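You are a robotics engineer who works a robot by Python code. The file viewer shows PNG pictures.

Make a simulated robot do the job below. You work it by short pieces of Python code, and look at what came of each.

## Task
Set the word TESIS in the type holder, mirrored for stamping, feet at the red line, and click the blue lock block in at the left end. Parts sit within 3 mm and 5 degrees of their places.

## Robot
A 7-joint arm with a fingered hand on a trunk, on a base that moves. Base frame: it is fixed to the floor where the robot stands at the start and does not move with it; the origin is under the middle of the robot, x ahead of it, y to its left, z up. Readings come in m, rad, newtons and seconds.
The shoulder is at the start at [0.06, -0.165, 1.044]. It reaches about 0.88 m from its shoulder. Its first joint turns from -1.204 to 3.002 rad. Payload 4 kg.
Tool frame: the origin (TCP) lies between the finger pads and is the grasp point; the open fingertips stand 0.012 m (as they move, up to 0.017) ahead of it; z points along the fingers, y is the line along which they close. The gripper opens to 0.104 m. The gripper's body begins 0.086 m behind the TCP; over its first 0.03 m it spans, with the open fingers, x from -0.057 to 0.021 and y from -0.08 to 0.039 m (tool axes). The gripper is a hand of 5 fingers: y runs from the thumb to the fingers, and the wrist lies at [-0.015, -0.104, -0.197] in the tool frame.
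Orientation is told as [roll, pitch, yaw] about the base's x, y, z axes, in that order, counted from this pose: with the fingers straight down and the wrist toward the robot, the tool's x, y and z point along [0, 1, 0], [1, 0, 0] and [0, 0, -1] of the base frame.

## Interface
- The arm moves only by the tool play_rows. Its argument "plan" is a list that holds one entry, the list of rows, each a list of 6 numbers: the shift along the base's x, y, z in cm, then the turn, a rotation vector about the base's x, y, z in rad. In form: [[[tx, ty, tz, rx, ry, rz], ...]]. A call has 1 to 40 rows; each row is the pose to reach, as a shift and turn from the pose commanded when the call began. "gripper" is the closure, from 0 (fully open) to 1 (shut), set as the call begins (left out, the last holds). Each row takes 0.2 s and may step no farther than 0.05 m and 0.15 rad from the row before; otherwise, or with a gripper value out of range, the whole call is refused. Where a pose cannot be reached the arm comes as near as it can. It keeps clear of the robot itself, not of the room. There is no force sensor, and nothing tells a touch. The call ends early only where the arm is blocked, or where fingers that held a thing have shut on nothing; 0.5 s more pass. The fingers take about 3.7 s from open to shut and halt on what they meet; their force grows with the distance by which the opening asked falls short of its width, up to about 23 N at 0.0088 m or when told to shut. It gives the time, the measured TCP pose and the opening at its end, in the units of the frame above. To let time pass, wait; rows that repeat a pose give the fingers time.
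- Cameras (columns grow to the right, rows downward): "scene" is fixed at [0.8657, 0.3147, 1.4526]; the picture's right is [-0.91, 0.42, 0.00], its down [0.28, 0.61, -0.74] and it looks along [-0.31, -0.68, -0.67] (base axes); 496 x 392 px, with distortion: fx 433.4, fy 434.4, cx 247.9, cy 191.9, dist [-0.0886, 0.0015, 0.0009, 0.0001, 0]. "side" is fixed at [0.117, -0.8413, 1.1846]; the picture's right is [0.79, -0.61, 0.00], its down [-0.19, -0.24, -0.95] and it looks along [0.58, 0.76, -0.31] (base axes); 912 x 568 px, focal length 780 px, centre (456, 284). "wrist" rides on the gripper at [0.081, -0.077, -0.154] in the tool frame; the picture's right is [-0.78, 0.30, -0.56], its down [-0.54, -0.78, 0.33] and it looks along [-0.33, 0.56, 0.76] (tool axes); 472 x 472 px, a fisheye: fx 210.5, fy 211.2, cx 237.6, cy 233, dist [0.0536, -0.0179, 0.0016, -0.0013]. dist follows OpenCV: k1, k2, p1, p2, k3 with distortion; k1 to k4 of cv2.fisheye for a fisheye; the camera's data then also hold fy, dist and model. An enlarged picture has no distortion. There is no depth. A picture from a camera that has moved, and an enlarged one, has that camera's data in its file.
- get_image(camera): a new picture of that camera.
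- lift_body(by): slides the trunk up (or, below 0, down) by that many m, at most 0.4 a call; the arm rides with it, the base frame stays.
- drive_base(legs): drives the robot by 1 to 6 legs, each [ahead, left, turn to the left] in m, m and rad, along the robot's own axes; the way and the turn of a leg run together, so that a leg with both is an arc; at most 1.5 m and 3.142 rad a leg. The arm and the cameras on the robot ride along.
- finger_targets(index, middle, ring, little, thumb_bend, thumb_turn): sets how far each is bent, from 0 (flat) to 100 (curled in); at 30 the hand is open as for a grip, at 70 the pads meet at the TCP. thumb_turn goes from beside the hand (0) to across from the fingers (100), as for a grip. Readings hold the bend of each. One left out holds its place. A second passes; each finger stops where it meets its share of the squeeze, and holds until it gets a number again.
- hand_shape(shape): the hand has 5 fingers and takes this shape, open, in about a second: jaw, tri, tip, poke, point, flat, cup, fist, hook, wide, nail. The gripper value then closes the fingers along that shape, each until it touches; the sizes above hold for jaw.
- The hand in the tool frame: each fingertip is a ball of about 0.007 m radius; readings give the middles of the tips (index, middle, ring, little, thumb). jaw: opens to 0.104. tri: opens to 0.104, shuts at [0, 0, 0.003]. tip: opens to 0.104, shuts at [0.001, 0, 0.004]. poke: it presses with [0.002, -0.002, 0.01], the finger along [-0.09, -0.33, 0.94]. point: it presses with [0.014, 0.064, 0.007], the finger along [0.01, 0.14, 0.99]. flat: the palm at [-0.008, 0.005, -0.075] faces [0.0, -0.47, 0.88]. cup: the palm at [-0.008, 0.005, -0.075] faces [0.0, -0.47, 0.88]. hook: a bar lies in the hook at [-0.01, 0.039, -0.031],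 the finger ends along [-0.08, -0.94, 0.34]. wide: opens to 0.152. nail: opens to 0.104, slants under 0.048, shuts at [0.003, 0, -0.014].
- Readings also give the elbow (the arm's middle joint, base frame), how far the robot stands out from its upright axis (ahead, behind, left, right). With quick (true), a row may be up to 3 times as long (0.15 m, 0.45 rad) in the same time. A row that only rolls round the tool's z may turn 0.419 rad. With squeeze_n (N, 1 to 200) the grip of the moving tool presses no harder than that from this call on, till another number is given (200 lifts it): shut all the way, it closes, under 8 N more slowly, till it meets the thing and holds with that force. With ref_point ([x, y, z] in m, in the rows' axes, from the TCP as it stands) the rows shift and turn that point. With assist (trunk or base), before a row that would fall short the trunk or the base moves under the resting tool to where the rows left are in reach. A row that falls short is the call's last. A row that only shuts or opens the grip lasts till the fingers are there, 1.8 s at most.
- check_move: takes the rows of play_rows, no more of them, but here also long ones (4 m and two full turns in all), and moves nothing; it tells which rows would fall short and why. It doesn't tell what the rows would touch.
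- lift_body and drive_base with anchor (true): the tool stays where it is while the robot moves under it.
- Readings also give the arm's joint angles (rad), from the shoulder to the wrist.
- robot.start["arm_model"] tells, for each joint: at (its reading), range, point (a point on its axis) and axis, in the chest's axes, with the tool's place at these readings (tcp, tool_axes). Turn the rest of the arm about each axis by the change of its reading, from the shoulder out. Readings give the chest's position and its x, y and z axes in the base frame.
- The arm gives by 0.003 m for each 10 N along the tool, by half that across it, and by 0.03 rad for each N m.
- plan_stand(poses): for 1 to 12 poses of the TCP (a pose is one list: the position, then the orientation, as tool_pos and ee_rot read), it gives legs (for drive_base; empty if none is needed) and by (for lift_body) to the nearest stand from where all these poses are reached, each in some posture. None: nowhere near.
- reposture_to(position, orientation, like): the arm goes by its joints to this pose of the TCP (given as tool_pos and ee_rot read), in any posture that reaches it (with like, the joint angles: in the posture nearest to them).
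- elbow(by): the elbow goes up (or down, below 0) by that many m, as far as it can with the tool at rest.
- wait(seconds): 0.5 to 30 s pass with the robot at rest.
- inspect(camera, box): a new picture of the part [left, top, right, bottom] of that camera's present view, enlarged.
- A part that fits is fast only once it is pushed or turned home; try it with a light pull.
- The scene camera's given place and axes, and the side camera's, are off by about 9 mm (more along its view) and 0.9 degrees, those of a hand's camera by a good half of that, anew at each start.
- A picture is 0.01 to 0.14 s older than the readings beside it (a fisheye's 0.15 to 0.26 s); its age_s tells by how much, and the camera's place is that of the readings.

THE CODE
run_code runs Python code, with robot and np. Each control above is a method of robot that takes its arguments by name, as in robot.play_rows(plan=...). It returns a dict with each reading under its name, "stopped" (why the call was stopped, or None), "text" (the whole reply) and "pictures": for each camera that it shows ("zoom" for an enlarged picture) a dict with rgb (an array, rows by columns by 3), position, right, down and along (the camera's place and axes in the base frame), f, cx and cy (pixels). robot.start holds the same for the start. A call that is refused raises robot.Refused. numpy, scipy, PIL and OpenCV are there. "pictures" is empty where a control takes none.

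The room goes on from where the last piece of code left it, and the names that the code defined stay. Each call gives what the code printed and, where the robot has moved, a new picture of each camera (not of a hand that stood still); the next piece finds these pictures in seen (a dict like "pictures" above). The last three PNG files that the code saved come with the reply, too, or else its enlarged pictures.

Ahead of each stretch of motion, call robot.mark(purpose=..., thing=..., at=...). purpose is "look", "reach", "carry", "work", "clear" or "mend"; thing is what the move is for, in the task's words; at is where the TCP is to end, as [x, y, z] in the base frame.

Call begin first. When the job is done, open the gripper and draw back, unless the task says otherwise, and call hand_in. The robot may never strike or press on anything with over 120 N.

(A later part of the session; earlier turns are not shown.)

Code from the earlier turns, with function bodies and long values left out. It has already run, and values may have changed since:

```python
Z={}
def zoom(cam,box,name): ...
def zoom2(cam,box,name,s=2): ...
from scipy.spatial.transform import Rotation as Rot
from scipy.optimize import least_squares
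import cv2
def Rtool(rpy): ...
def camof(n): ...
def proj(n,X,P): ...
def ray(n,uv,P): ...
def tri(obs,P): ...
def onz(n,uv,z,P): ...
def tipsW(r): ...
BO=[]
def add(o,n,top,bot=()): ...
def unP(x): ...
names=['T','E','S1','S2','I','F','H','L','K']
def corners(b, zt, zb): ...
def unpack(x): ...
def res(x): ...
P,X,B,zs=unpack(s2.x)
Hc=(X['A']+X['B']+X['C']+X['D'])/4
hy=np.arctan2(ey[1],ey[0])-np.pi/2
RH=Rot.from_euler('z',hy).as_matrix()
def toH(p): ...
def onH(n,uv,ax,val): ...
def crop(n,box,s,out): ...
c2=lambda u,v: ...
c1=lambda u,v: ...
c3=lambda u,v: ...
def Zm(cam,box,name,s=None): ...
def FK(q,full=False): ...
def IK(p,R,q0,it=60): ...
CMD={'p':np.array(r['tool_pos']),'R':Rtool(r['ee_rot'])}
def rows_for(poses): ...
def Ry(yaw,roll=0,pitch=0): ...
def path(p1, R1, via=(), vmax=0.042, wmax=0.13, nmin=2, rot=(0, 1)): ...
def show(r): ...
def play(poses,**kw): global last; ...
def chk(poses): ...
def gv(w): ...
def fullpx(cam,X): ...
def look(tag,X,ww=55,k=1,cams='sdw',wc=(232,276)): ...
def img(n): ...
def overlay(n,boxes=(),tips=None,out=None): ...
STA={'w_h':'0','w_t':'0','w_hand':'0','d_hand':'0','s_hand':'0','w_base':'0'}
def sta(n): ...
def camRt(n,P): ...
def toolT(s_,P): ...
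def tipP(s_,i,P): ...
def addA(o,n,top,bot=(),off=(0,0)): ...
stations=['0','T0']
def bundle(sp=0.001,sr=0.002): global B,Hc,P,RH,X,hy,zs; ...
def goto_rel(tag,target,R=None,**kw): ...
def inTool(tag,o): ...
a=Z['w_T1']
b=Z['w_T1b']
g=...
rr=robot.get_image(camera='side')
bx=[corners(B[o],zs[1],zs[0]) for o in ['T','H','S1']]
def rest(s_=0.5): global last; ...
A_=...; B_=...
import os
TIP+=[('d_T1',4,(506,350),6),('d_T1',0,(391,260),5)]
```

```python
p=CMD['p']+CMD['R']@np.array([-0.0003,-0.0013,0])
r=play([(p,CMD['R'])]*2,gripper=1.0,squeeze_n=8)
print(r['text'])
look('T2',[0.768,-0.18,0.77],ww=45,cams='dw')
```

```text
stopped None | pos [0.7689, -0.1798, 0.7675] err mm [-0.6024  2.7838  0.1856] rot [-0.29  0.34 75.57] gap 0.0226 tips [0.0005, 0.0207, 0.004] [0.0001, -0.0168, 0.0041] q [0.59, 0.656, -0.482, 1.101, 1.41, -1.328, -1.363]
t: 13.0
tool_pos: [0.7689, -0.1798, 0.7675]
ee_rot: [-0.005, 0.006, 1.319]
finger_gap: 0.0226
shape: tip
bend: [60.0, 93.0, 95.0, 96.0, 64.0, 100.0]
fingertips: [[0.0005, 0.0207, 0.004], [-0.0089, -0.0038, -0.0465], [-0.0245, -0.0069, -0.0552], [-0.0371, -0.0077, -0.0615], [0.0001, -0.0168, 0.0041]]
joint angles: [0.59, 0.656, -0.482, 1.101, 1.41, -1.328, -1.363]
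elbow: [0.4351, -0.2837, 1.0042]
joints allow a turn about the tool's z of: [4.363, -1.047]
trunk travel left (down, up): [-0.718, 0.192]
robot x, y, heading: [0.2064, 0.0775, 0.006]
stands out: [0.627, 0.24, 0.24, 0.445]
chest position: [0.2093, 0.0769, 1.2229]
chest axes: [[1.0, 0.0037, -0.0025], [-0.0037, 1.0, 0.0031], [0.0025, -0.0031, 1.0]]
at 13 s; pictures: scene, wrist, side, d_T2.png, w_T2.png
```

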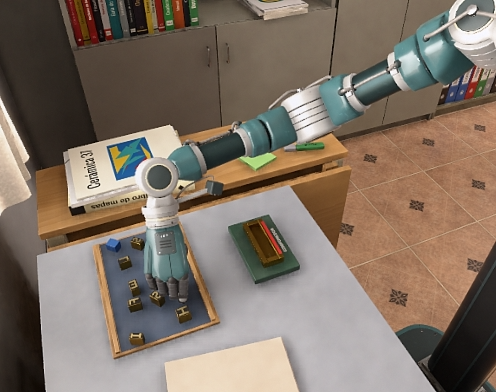

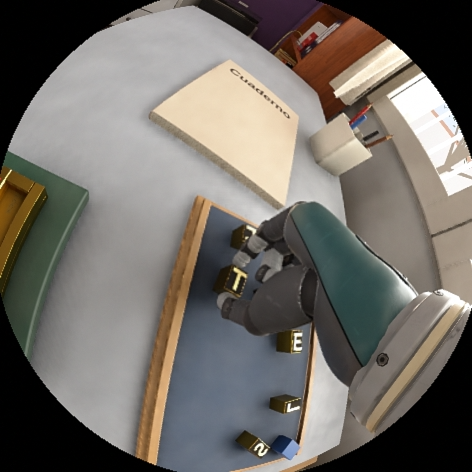

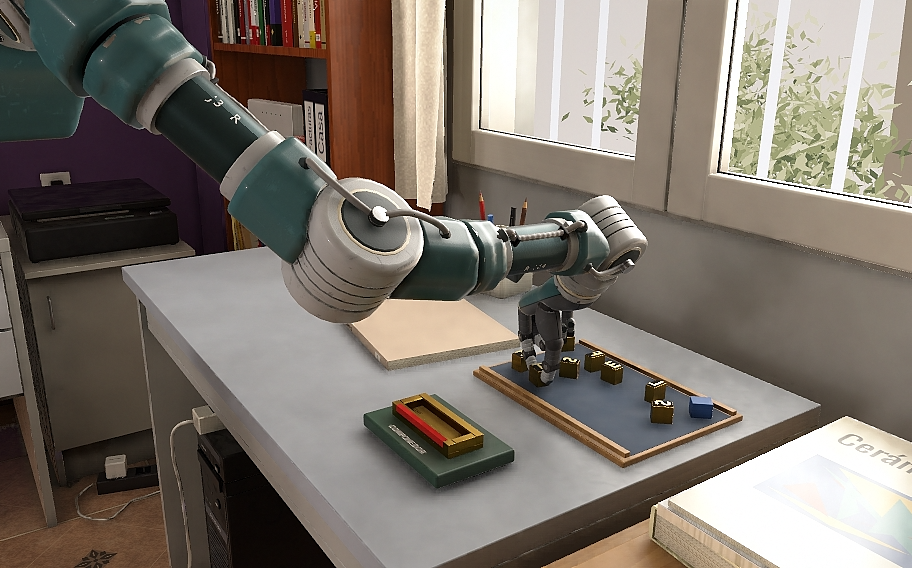

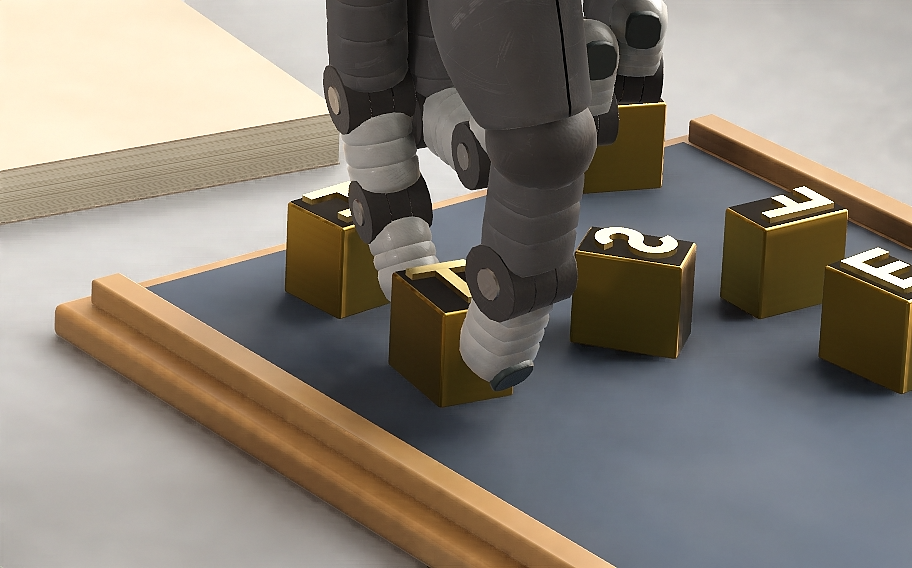

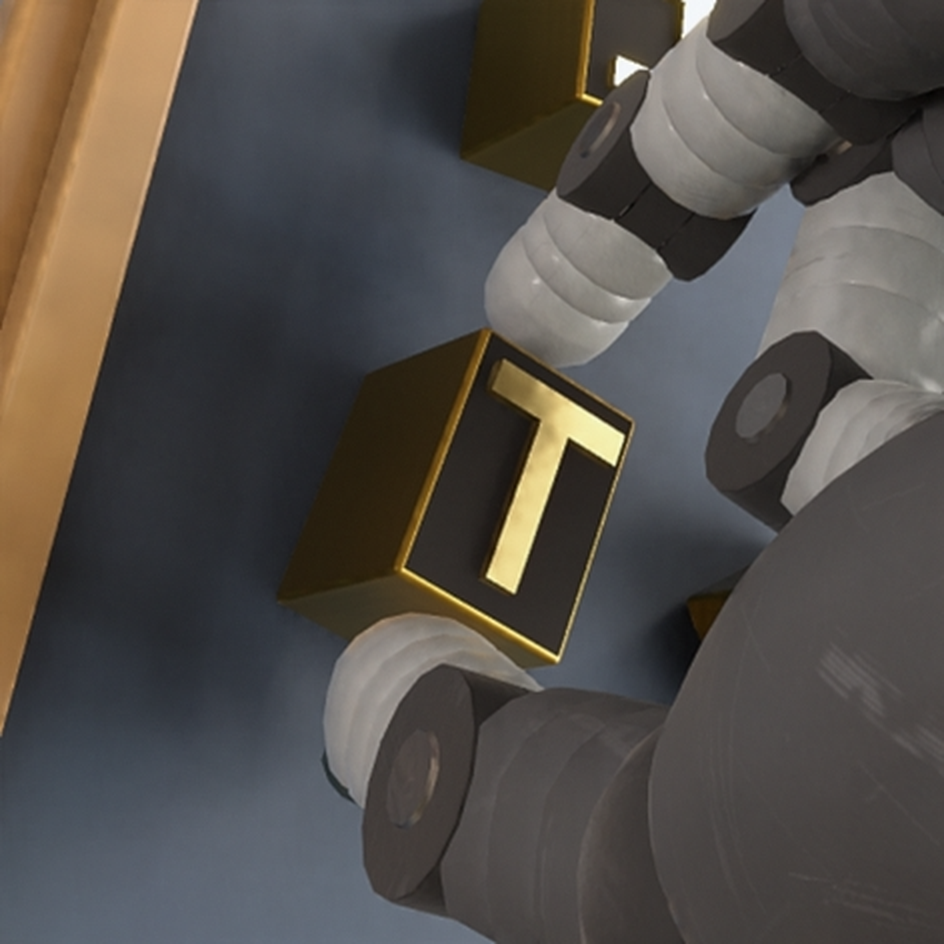

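```python
def Hw(x,y,z): return Hc+RH@np.array([x,y,z])/1000
off=np.array([0.0007,-0.002,0.0])
tgt=Hw(-1.9,-39.7,25)
robot.mark(purpose='carry',thing='letter T',at=Hw(-1.9,-39.7,11).tolist())
ps=path(tgt+off,Ry(np.degrees(hy)),via=[CMD['p']+[0,0,0.09],tgt+off+[0,0,0.04]],rot=(0.1,0.9),vmax=0.035); ps.append(ps[-1]); chk(ps)
r=play(ps); rest()
look('T3',Hw(0,-35,10),ww=45)
```

```text
every row is in reach
fingertips at the last pose, as now bent (base frame): [[0.59, -0.26, 0.797], [0.565, -0.268, 0.848], [0.561, -0.283, 0.856], [0.56, -0.295, 0.863], [0.553, -0.258, 0.798]]
stopped None | pos [0.5712, -0.2582, 0.8013] err mm [0.2613 2.9705 1.5792] rot [ 0.11  0.11 -3.55] gap 0.0216 tips [0.0006, 0.0193, 0.0038] [0.0002, -0.0148, 0.0026] q [-0.595, 0.773, 0.262, 2.157, 0.56, -0.96, 0.368]
stopped None | pos [0.5709, -0.2583, 0.8016] err mm [-0.0387  2.8705  1.8792] rot [ 0.11  0.11 -3.55] gap 0.0216 tips [0.0006, 0.0193, 0.0038] [0.0002, -0.0148, 0.0026] q [-0.595, 0.773, 0.262, 2.157, 0.56, -0.962, 0.368]
at 17 s; pictures: scene, wrist, side, s_T3.png, d_T3.png, w_T3.png
```

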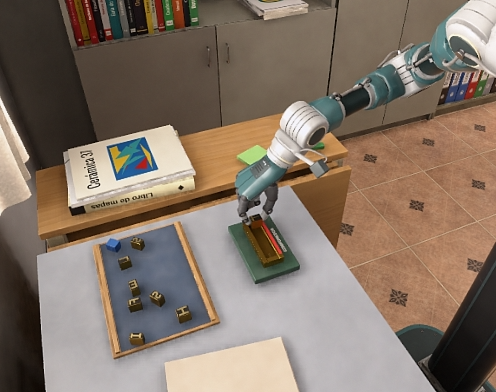

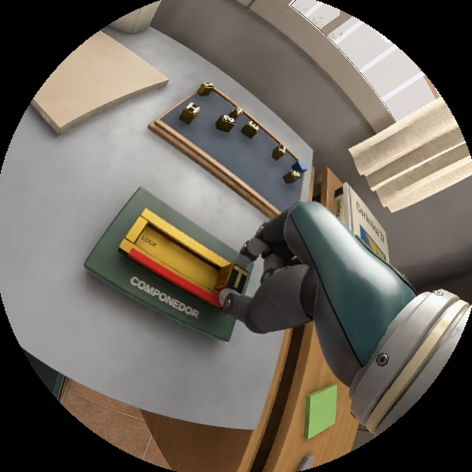

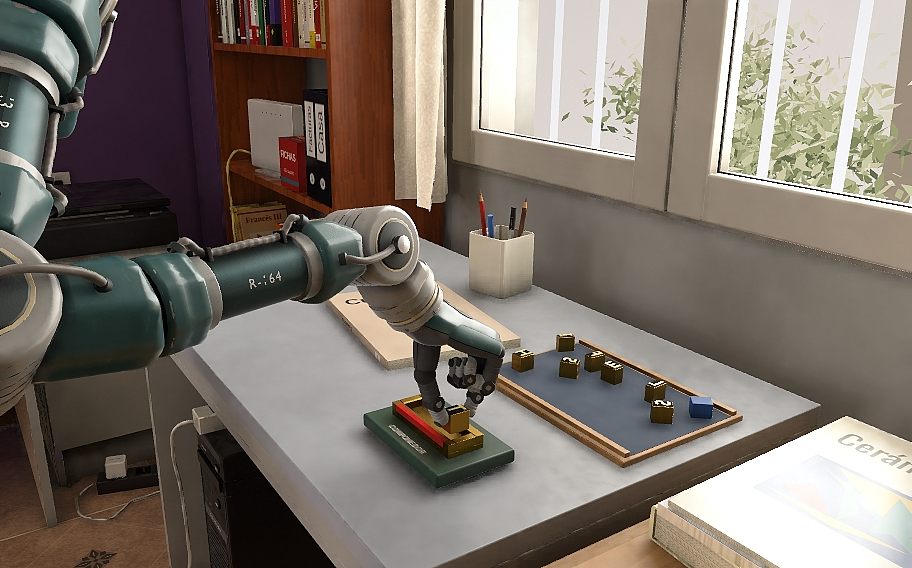

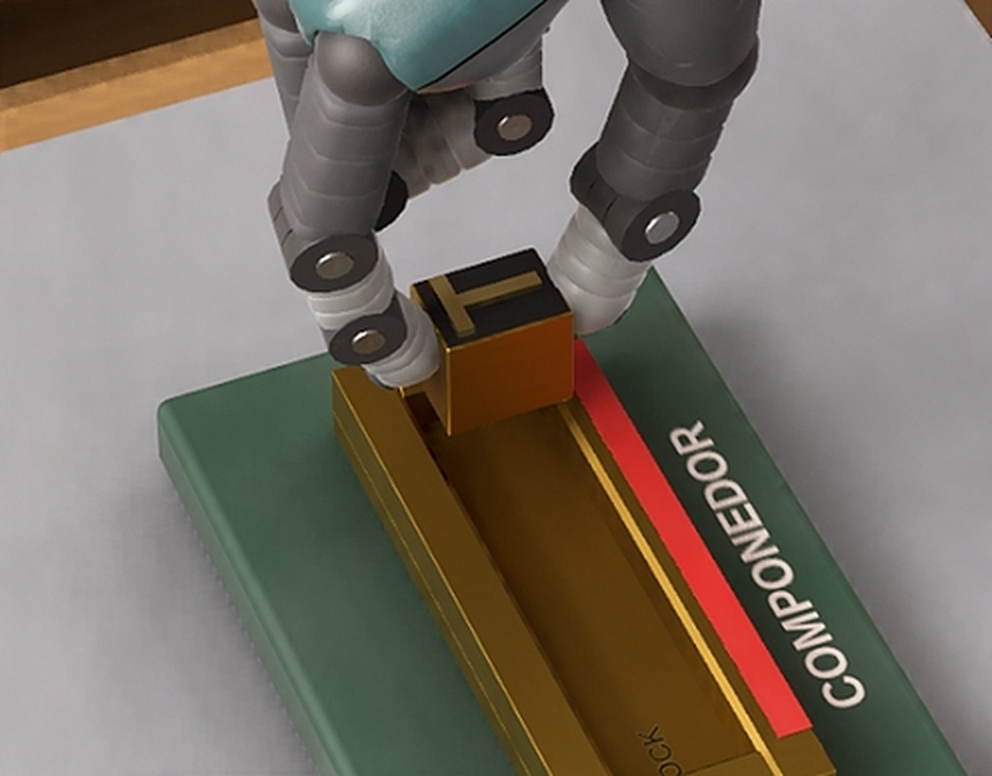

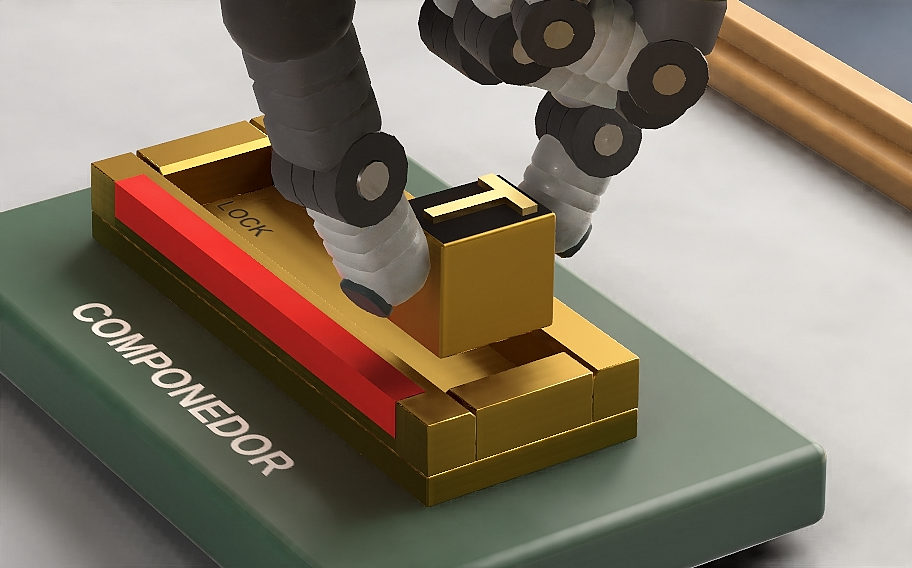

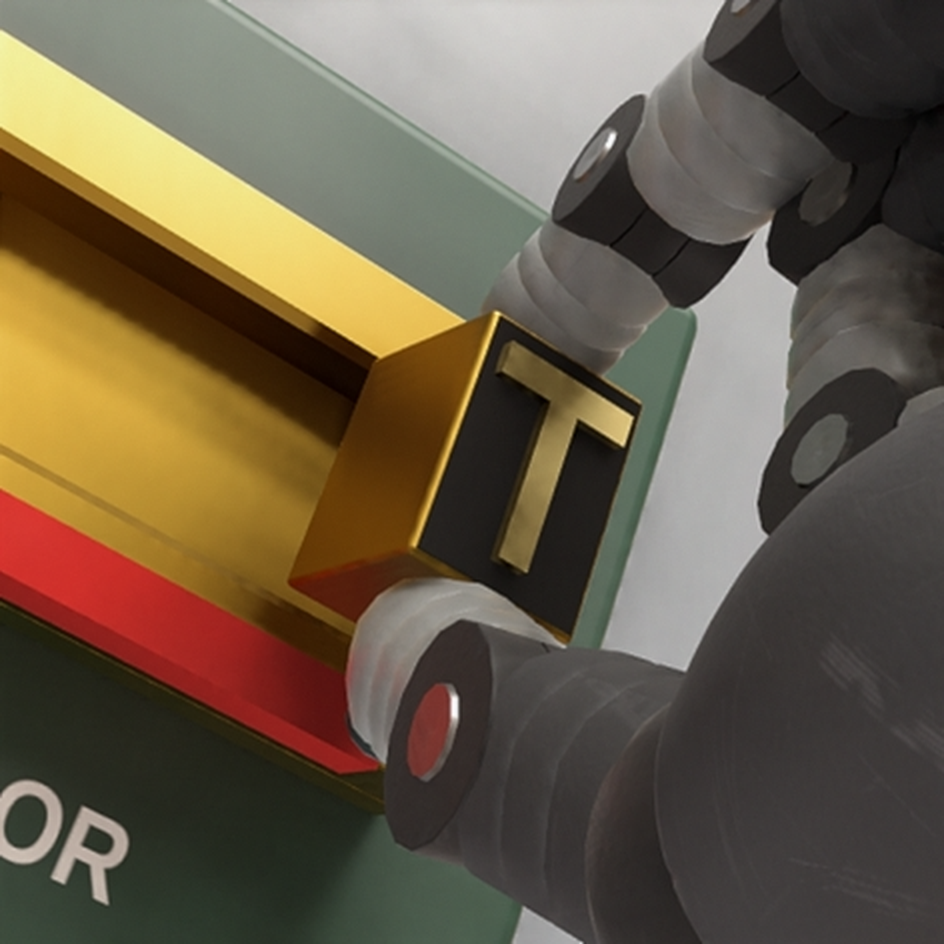

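```python
DIM={o:(23.65,B[o][4]*1000,21.3) for o in names}; DIM['K']=(23.65,19.6,19.4)
def boxH(o,v):
    L,W,H=DIM[o]; C=corners([0,0,0,L,W],H,0)
    return Hc+(C@Rot.from_rotvec(np.radians(v[3:])).as_matrix().T+v[:3])@RH.T/1000
def fitH(o,obs,v0=(0,0,5,0,0,0),flat=False):
    def res(v):
        C=boxH(o,v); r=np.concatenate([(proj(n,C[list(d)],P)-np.array(list(d.values()))).ravel() for n,d in obs.items()])
        return np.r_[r,v[3:5]*(30 if flat else 0.01)]
    s=least_squares(res,np.array(v0,float)); print(o,'bottom centre (mm), tilt (deg):',s.x.round(2),'rms',np.sqrt(np.mean(s.fun**2)).round(2),'max',np.abs(s.fun).max().round(1)); return s.x
vT=fitH('T',{'s_T3':{4:(448,350),5:(412,285),6:(534,249),7:(573,313),0:(450,436),3:(573,398)},'d_T3':{6:(442,245),5:(555,212),2:(441,358),1:(552,324)}})
for k in 'ACD': print(k,proj('d_T3',X[k],P),proj('s_T3',X[k],P),toH(X[k]))
for uv in [(235,512),(679,361)]: print(uv,onH('d_hold',c2(*uv),1,-59.1))
for uv in [(623,348),(622,195)]: print(uv,onH('d_hold',c1(*uv),0,12.4))
for uv in [(712,343),(712,230)]: print(uv,onH('s_h',c3(*uv),0,-12.4))
print('TCP in H',toH(last['tool_pos']))
def pocket(): return Hc+corners([0,0,0,24.8,98.6],-1.2,-10)@RH.T/1000
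def outer(): return Hc+corners([0,0,0,44.4,118.2],0,-10)@RH.T/1000
for n in ['s_T3','d_T3','w_T3']: overlay(n,[boxH('T',vT),pocket(),outer()])
```

```text
T bottom centre (mm), tilt (deg): [ -1.17 -40.09   5.92   0.03   0.43   0.13] rms 0.87 max 1.7
A [[ 90.6087 163.7347]] [[835.7974 770.2149]] [-22.2468  59.0399   0.0024]
C [[638.4989 358.992 ]] [[332.4479 370.1909]] [ 22.1355 -59.2029  -0.0096]
D [[427.1754 426.895 ]] [[558.2494 304.1978]] [-22.1355 -59.0083   0.022 ]
(235, 512) [-12.0606 -59.1     -9.7501]
(679, 361) [ 12.6748 -59.1     -9.5616]
(623, 348) [12.4    49.4086 -9.9416]
(622, 195) [12.4    49.4397 -1.2908]
(712, 343) [-12.4    -49.3964 -10.2635]
(712, 230) [-12.4    -49.5538  -1.501 ]
TCP in H [ -1.2961 -38.7887  26.8792]
at 17 s; pictures: s_T3_o.png, d_T3_o.png, w_T3_o.png
```

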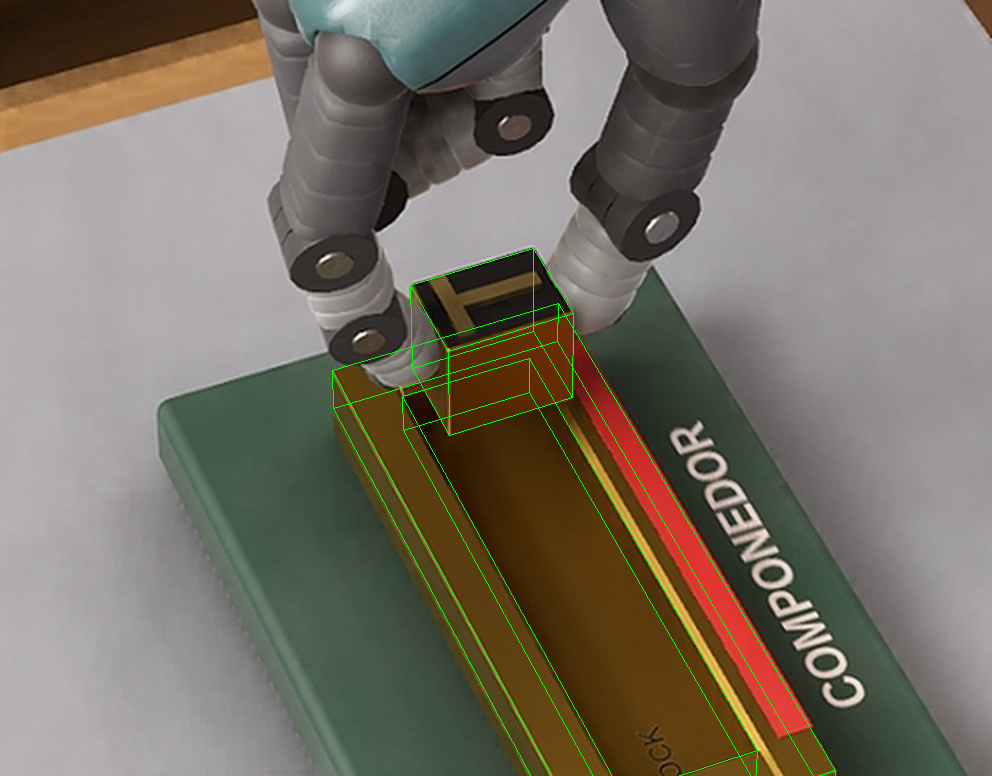

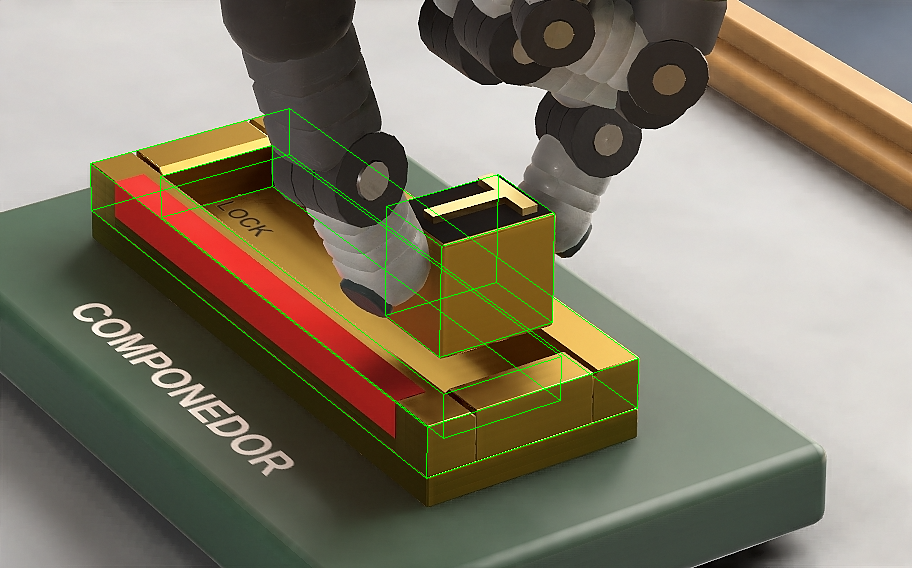

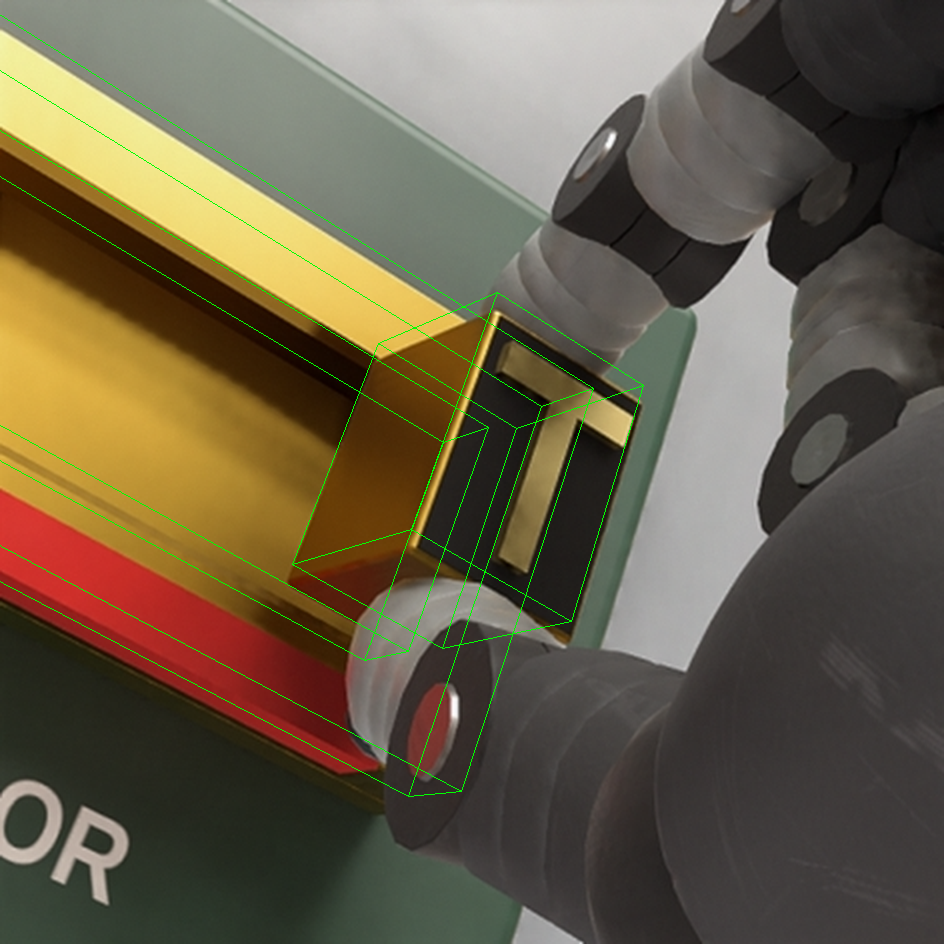

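```python
print('thumb low',onH('d_T3',(385,314),1,-40.1),'index low',onH('d_T3',(566,257),1,-40.1))
def insert(v,x,y,zb,yawfix=True,**kw):
    d=RH@np.array([x-v[0],y-v[1],0])/1000
    dR=Rot.from_rotvec(RH@np.radians(-v[3:]*np.array([1,1,1]))).as_matrix() if yawfix else np.eye(3)
    arm=np.array([0,0,0.021]); p0=CMD['p']+d+(dR@arm-arm); R=dR@CMD['R']
    zl=[z for z in (3.0,1.2,-1,-3.5,-6) if z<v[2] and z>zb+1]+[zb]
    return play([(p0+[0,0,(z-v[2])/1000],R) for z in zl],**kw)
r=insert(vT,0.15,-40.1,-8.6,yawfix=False); rest()
look('T4',Hw(0,-35,5),ww=45)
```

```text
thumb low [-18.705  -40.1     12.0282] index low [ 19.5627 -40.1     12.2669]
stopped None | pos [0.57, -0.2592, 0.7886] err mm [-2.2543  2.0634  3.3965] rot [ 0.06 -0.06 -3.44] gap 0.0215 tips [0.0006, 0.0193, 0.0038] [0.0002, -0.0148, 0.0026] q [-0.586, 0.757, 0.236, 2.126, 0.541, -0.929, 0.358]
stopped None | pos [0.5698, -0.2592, 0.7886] err mm [-2.4543  2.0634  3.3965] rot [ 0.06  0.   -3.44] gap 0.0218 tips [0.0006, 0.0193, 0.0038] [0.0002, -0.0148, 0.0026] q [-0.588, 0.757, 0.237, 2.124, 0.543, -0.929, 0.358]
at 19 s; pictures: scene, wrist, side, s_T4.png, d_T4.png, w_T4.png
```

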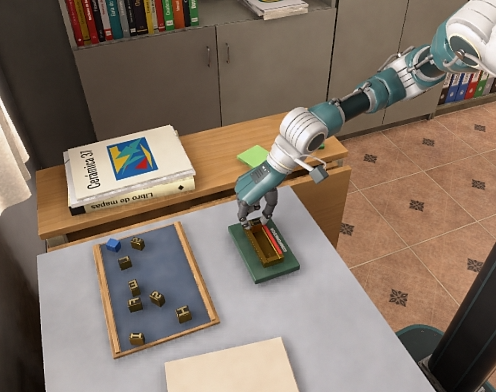

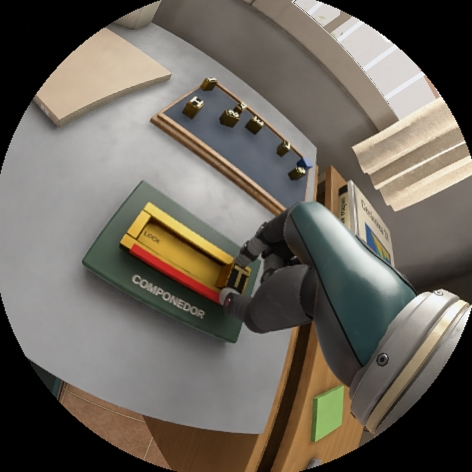

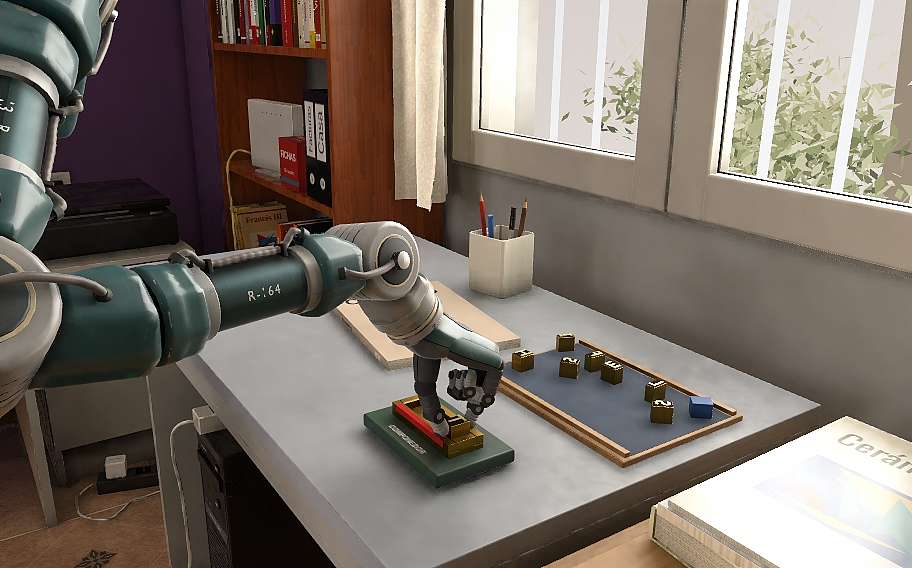

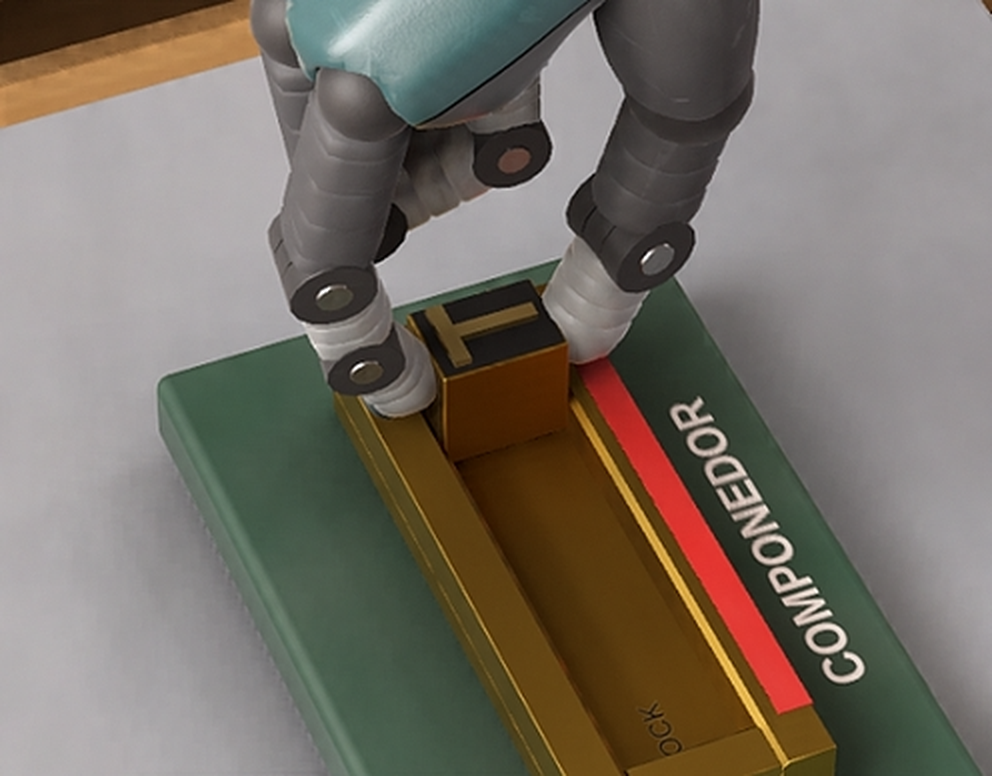

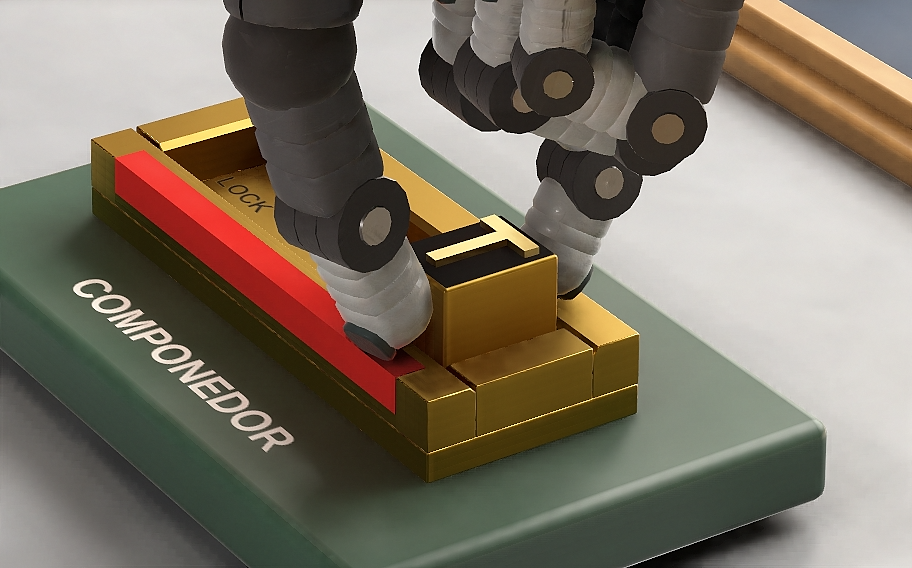

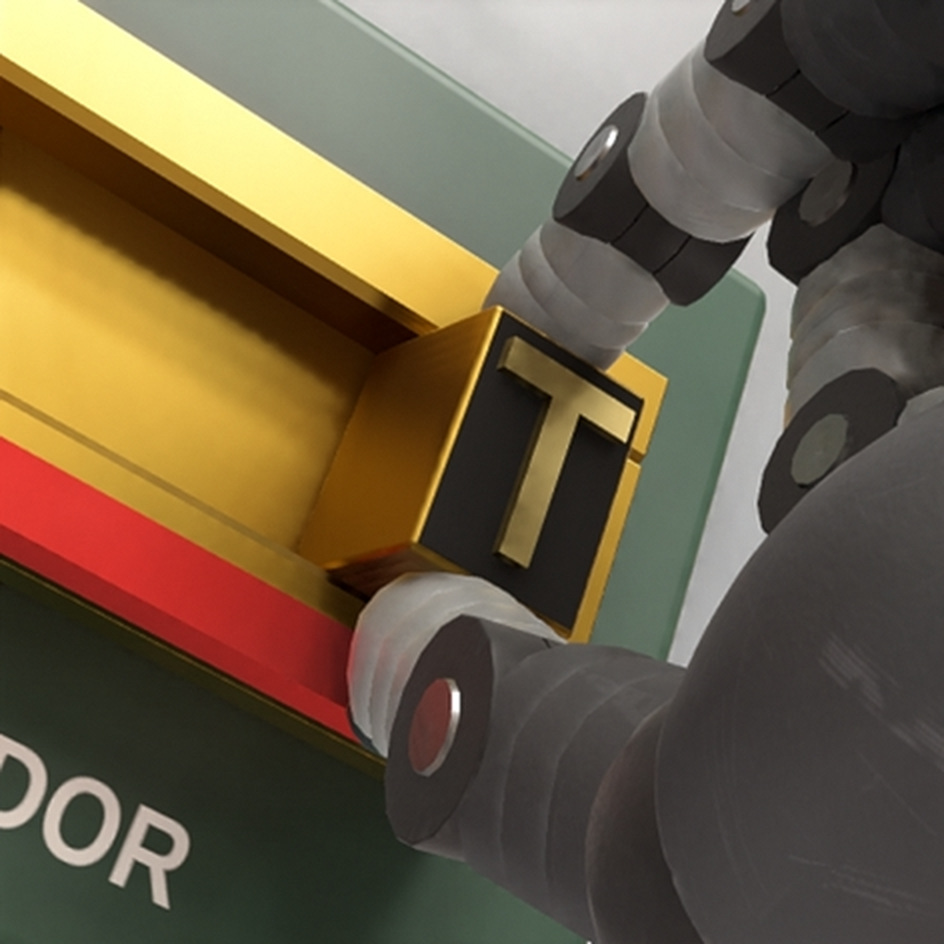

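```python
v=fitH('T',{'s_T4':{4:(444,379),5:(408,315),6:(529,279),7:(568,343)},'d_T4':{6:(445,288),5:(557,255)}})
robot.mark(purpose='clear',thing='letter T',at=(CMD['p']+[0,0,0.02]).tolist())
r=play([(CMD['p']+[0,0,0.001],CMD['R']),(CMD['p']+[0,0,0.002],CMD['R'])],gripper=gv(0.030))
look('T5',Hw(0,-35,5),ww=45,cams='ds')
```

```text
T bottom centre (mm), tilt (deg): [ -0.18 -39.25  -6.94   1.58   0.3   -0.19] rms 0.49 max 1.0
stopped None | pos [0.5707, -0.2592, 0.7885] err mm [-1.5543  2.0634  1.2965] rot [ 0.17  0.06 -3.67] gap 0.0295 tips [0.0003, 0.022, 0.0038] [-0.0009, -0.0234, 0.0035] q [-0.579, 0.761, 0.234, 2.122, 0.546, -0.935, 0.36]
at 21 s; pictures: scene, wrist, side, s_T5.png, d_T5.png
```

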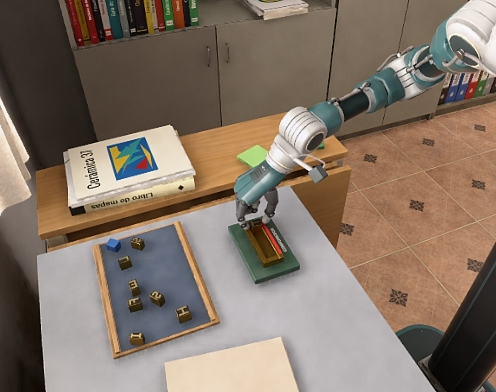

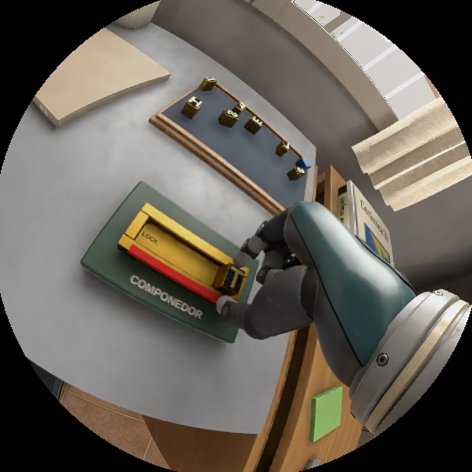

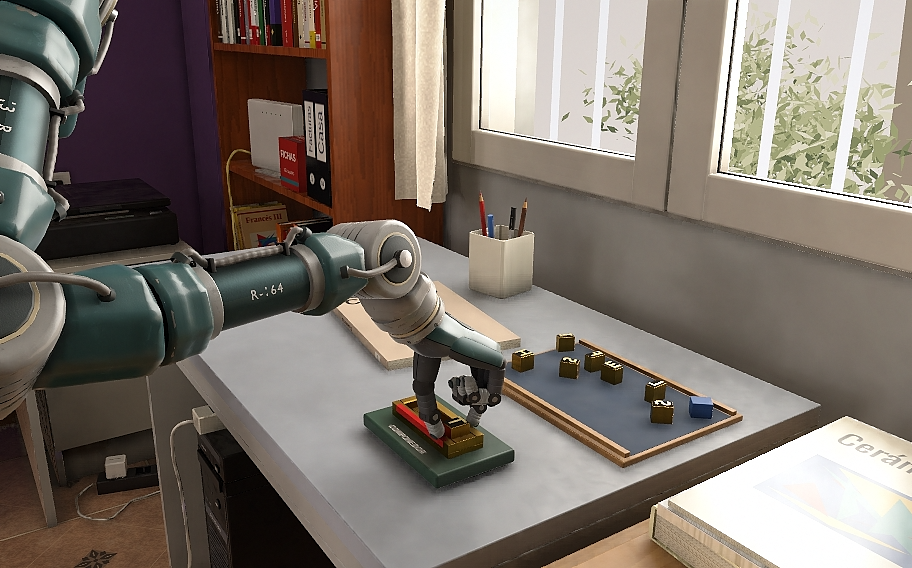

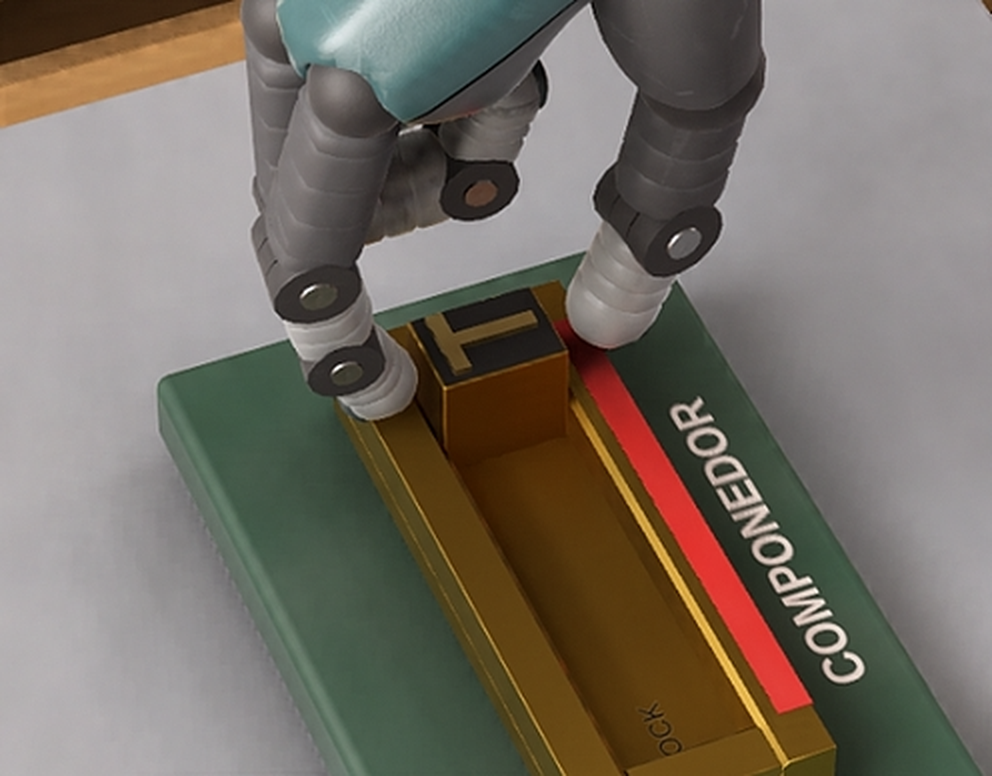

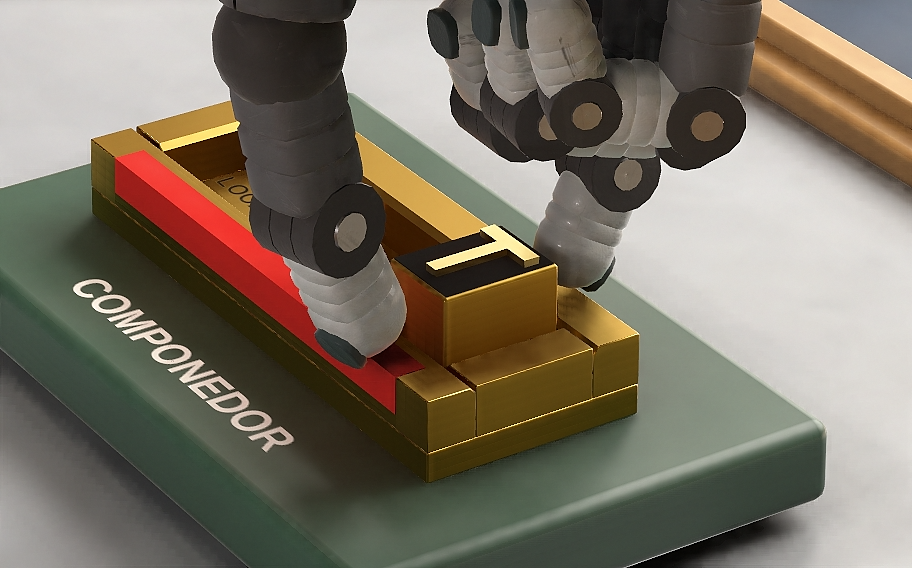

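```python
def hover(o,yaw,dz=0.016,dy=0.0,off=np.array([0.0007,-0.0019,0])):
    zt=zs[2] if o=='K' else zs[1]; R=Ry(yaw)
    g_=np.r_[B[o][:2],zt]-R[:,1]*dy; t=g_+[0,0,dz]+off
    robot.mark(purpose='reach',thing=NAME[o],at=g_.tolist())
    ps=[(CMD['p']+[0,0,0.006],CMD['R'])]; keep=CMD['p'].copy(); CMD['p']=ps[0][0]
    ps+=path(t,R,via=[CMD['p']+[0,0,0.045],CMD['p']+[0,0,0.07],t+[0,0,0.07],t+[0,0,0.04]],rot=(0.2,0.85),vmax=0.04); CMD['p']=keep
    return ps
NAME={'T':'letter T','E':'letter E','S1':'first letter S','S2':'second letter S','I':'letter I','K':'blue lock block'}
def ok(ps):
    c=robot.check_move(plan=[[[float(v) for v in row] for row in rows_for(ps)]]); good='every row is in reach' in c['text']
    if not good: print(c['text'])
    return good
ps=hover('E',-89,dy=-0.0015); print(np.array([p for p,R in ps]))
if ok(ps):
    r=play(ps); rest()
    look('Tp',Hw(0,-20,5),cams='sd')
    look('E0',np.r_[B['E'][:2],0.775],ww=55)
```

```text
[[ 0.5723 -0.2613  0.7932]
 [ 0.5723 -0.2613  0.7976]
 [ 0.5737 -0.2611  0.8105]
 [ 0.5861 -0.2599  0.8278]
 [ 0.6048 -0.258   0.8365]
 [ 0.6272 -0.2557  0.8418]
 [ 0.6506 -0.2533  0.8448]
 [ 0.6741 -0.2509  0.8461]
 [ 0.6977 -0.2485  0.8463]
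 [ 0.7211 -0.2461  0.8455]
 [ 0.7441 -0.2438  0.8437]
 [ 0.7665 -0.2415  0.8409]
 [ 0.7881 -0.2393  0.837 ]
 [ 0.8085 -0.2372  0.8317]
 [ 0.8268 -0.2354  0.8245]
 [ 0.84   -0.234   0.816 ]
 [ 0.8496 -0.2331  0.8018]
 [ 0.8514 -0.2329  0.7889]
 [ 0.8514 -0.2329  0.7845]]
stopped None | pos [0.8505, -0.2297, 0.7865] err mm [-0.941   3.1671  1.9522] rot [ -0.11   0.34 -88.52] gap 0.0295 tips [0.0003, 0.022, 0.0038] [-0.0009, -0.0234, 0.0035] q [0.75, 0.171, -0.208, 0.892, -0.377, -1.627, 1.567]
stopped None | pos [0.8506, -0.2298, 0.7866] err mm [-0.841   3.0671  2.0522] rot [ -0.11   0.34 -88.52] gap 0.0295 tips [0.0003, 0.022, 0.0038] [-0.0009, -0.0234, 0.0035] q [0.75, 0.171, -0.208, 0.892, -0.377, -1.627, 1.567]
at 26 s; pictures: scene, wrist, side, s_E0.png, d_E0.png, w_E0.png
```

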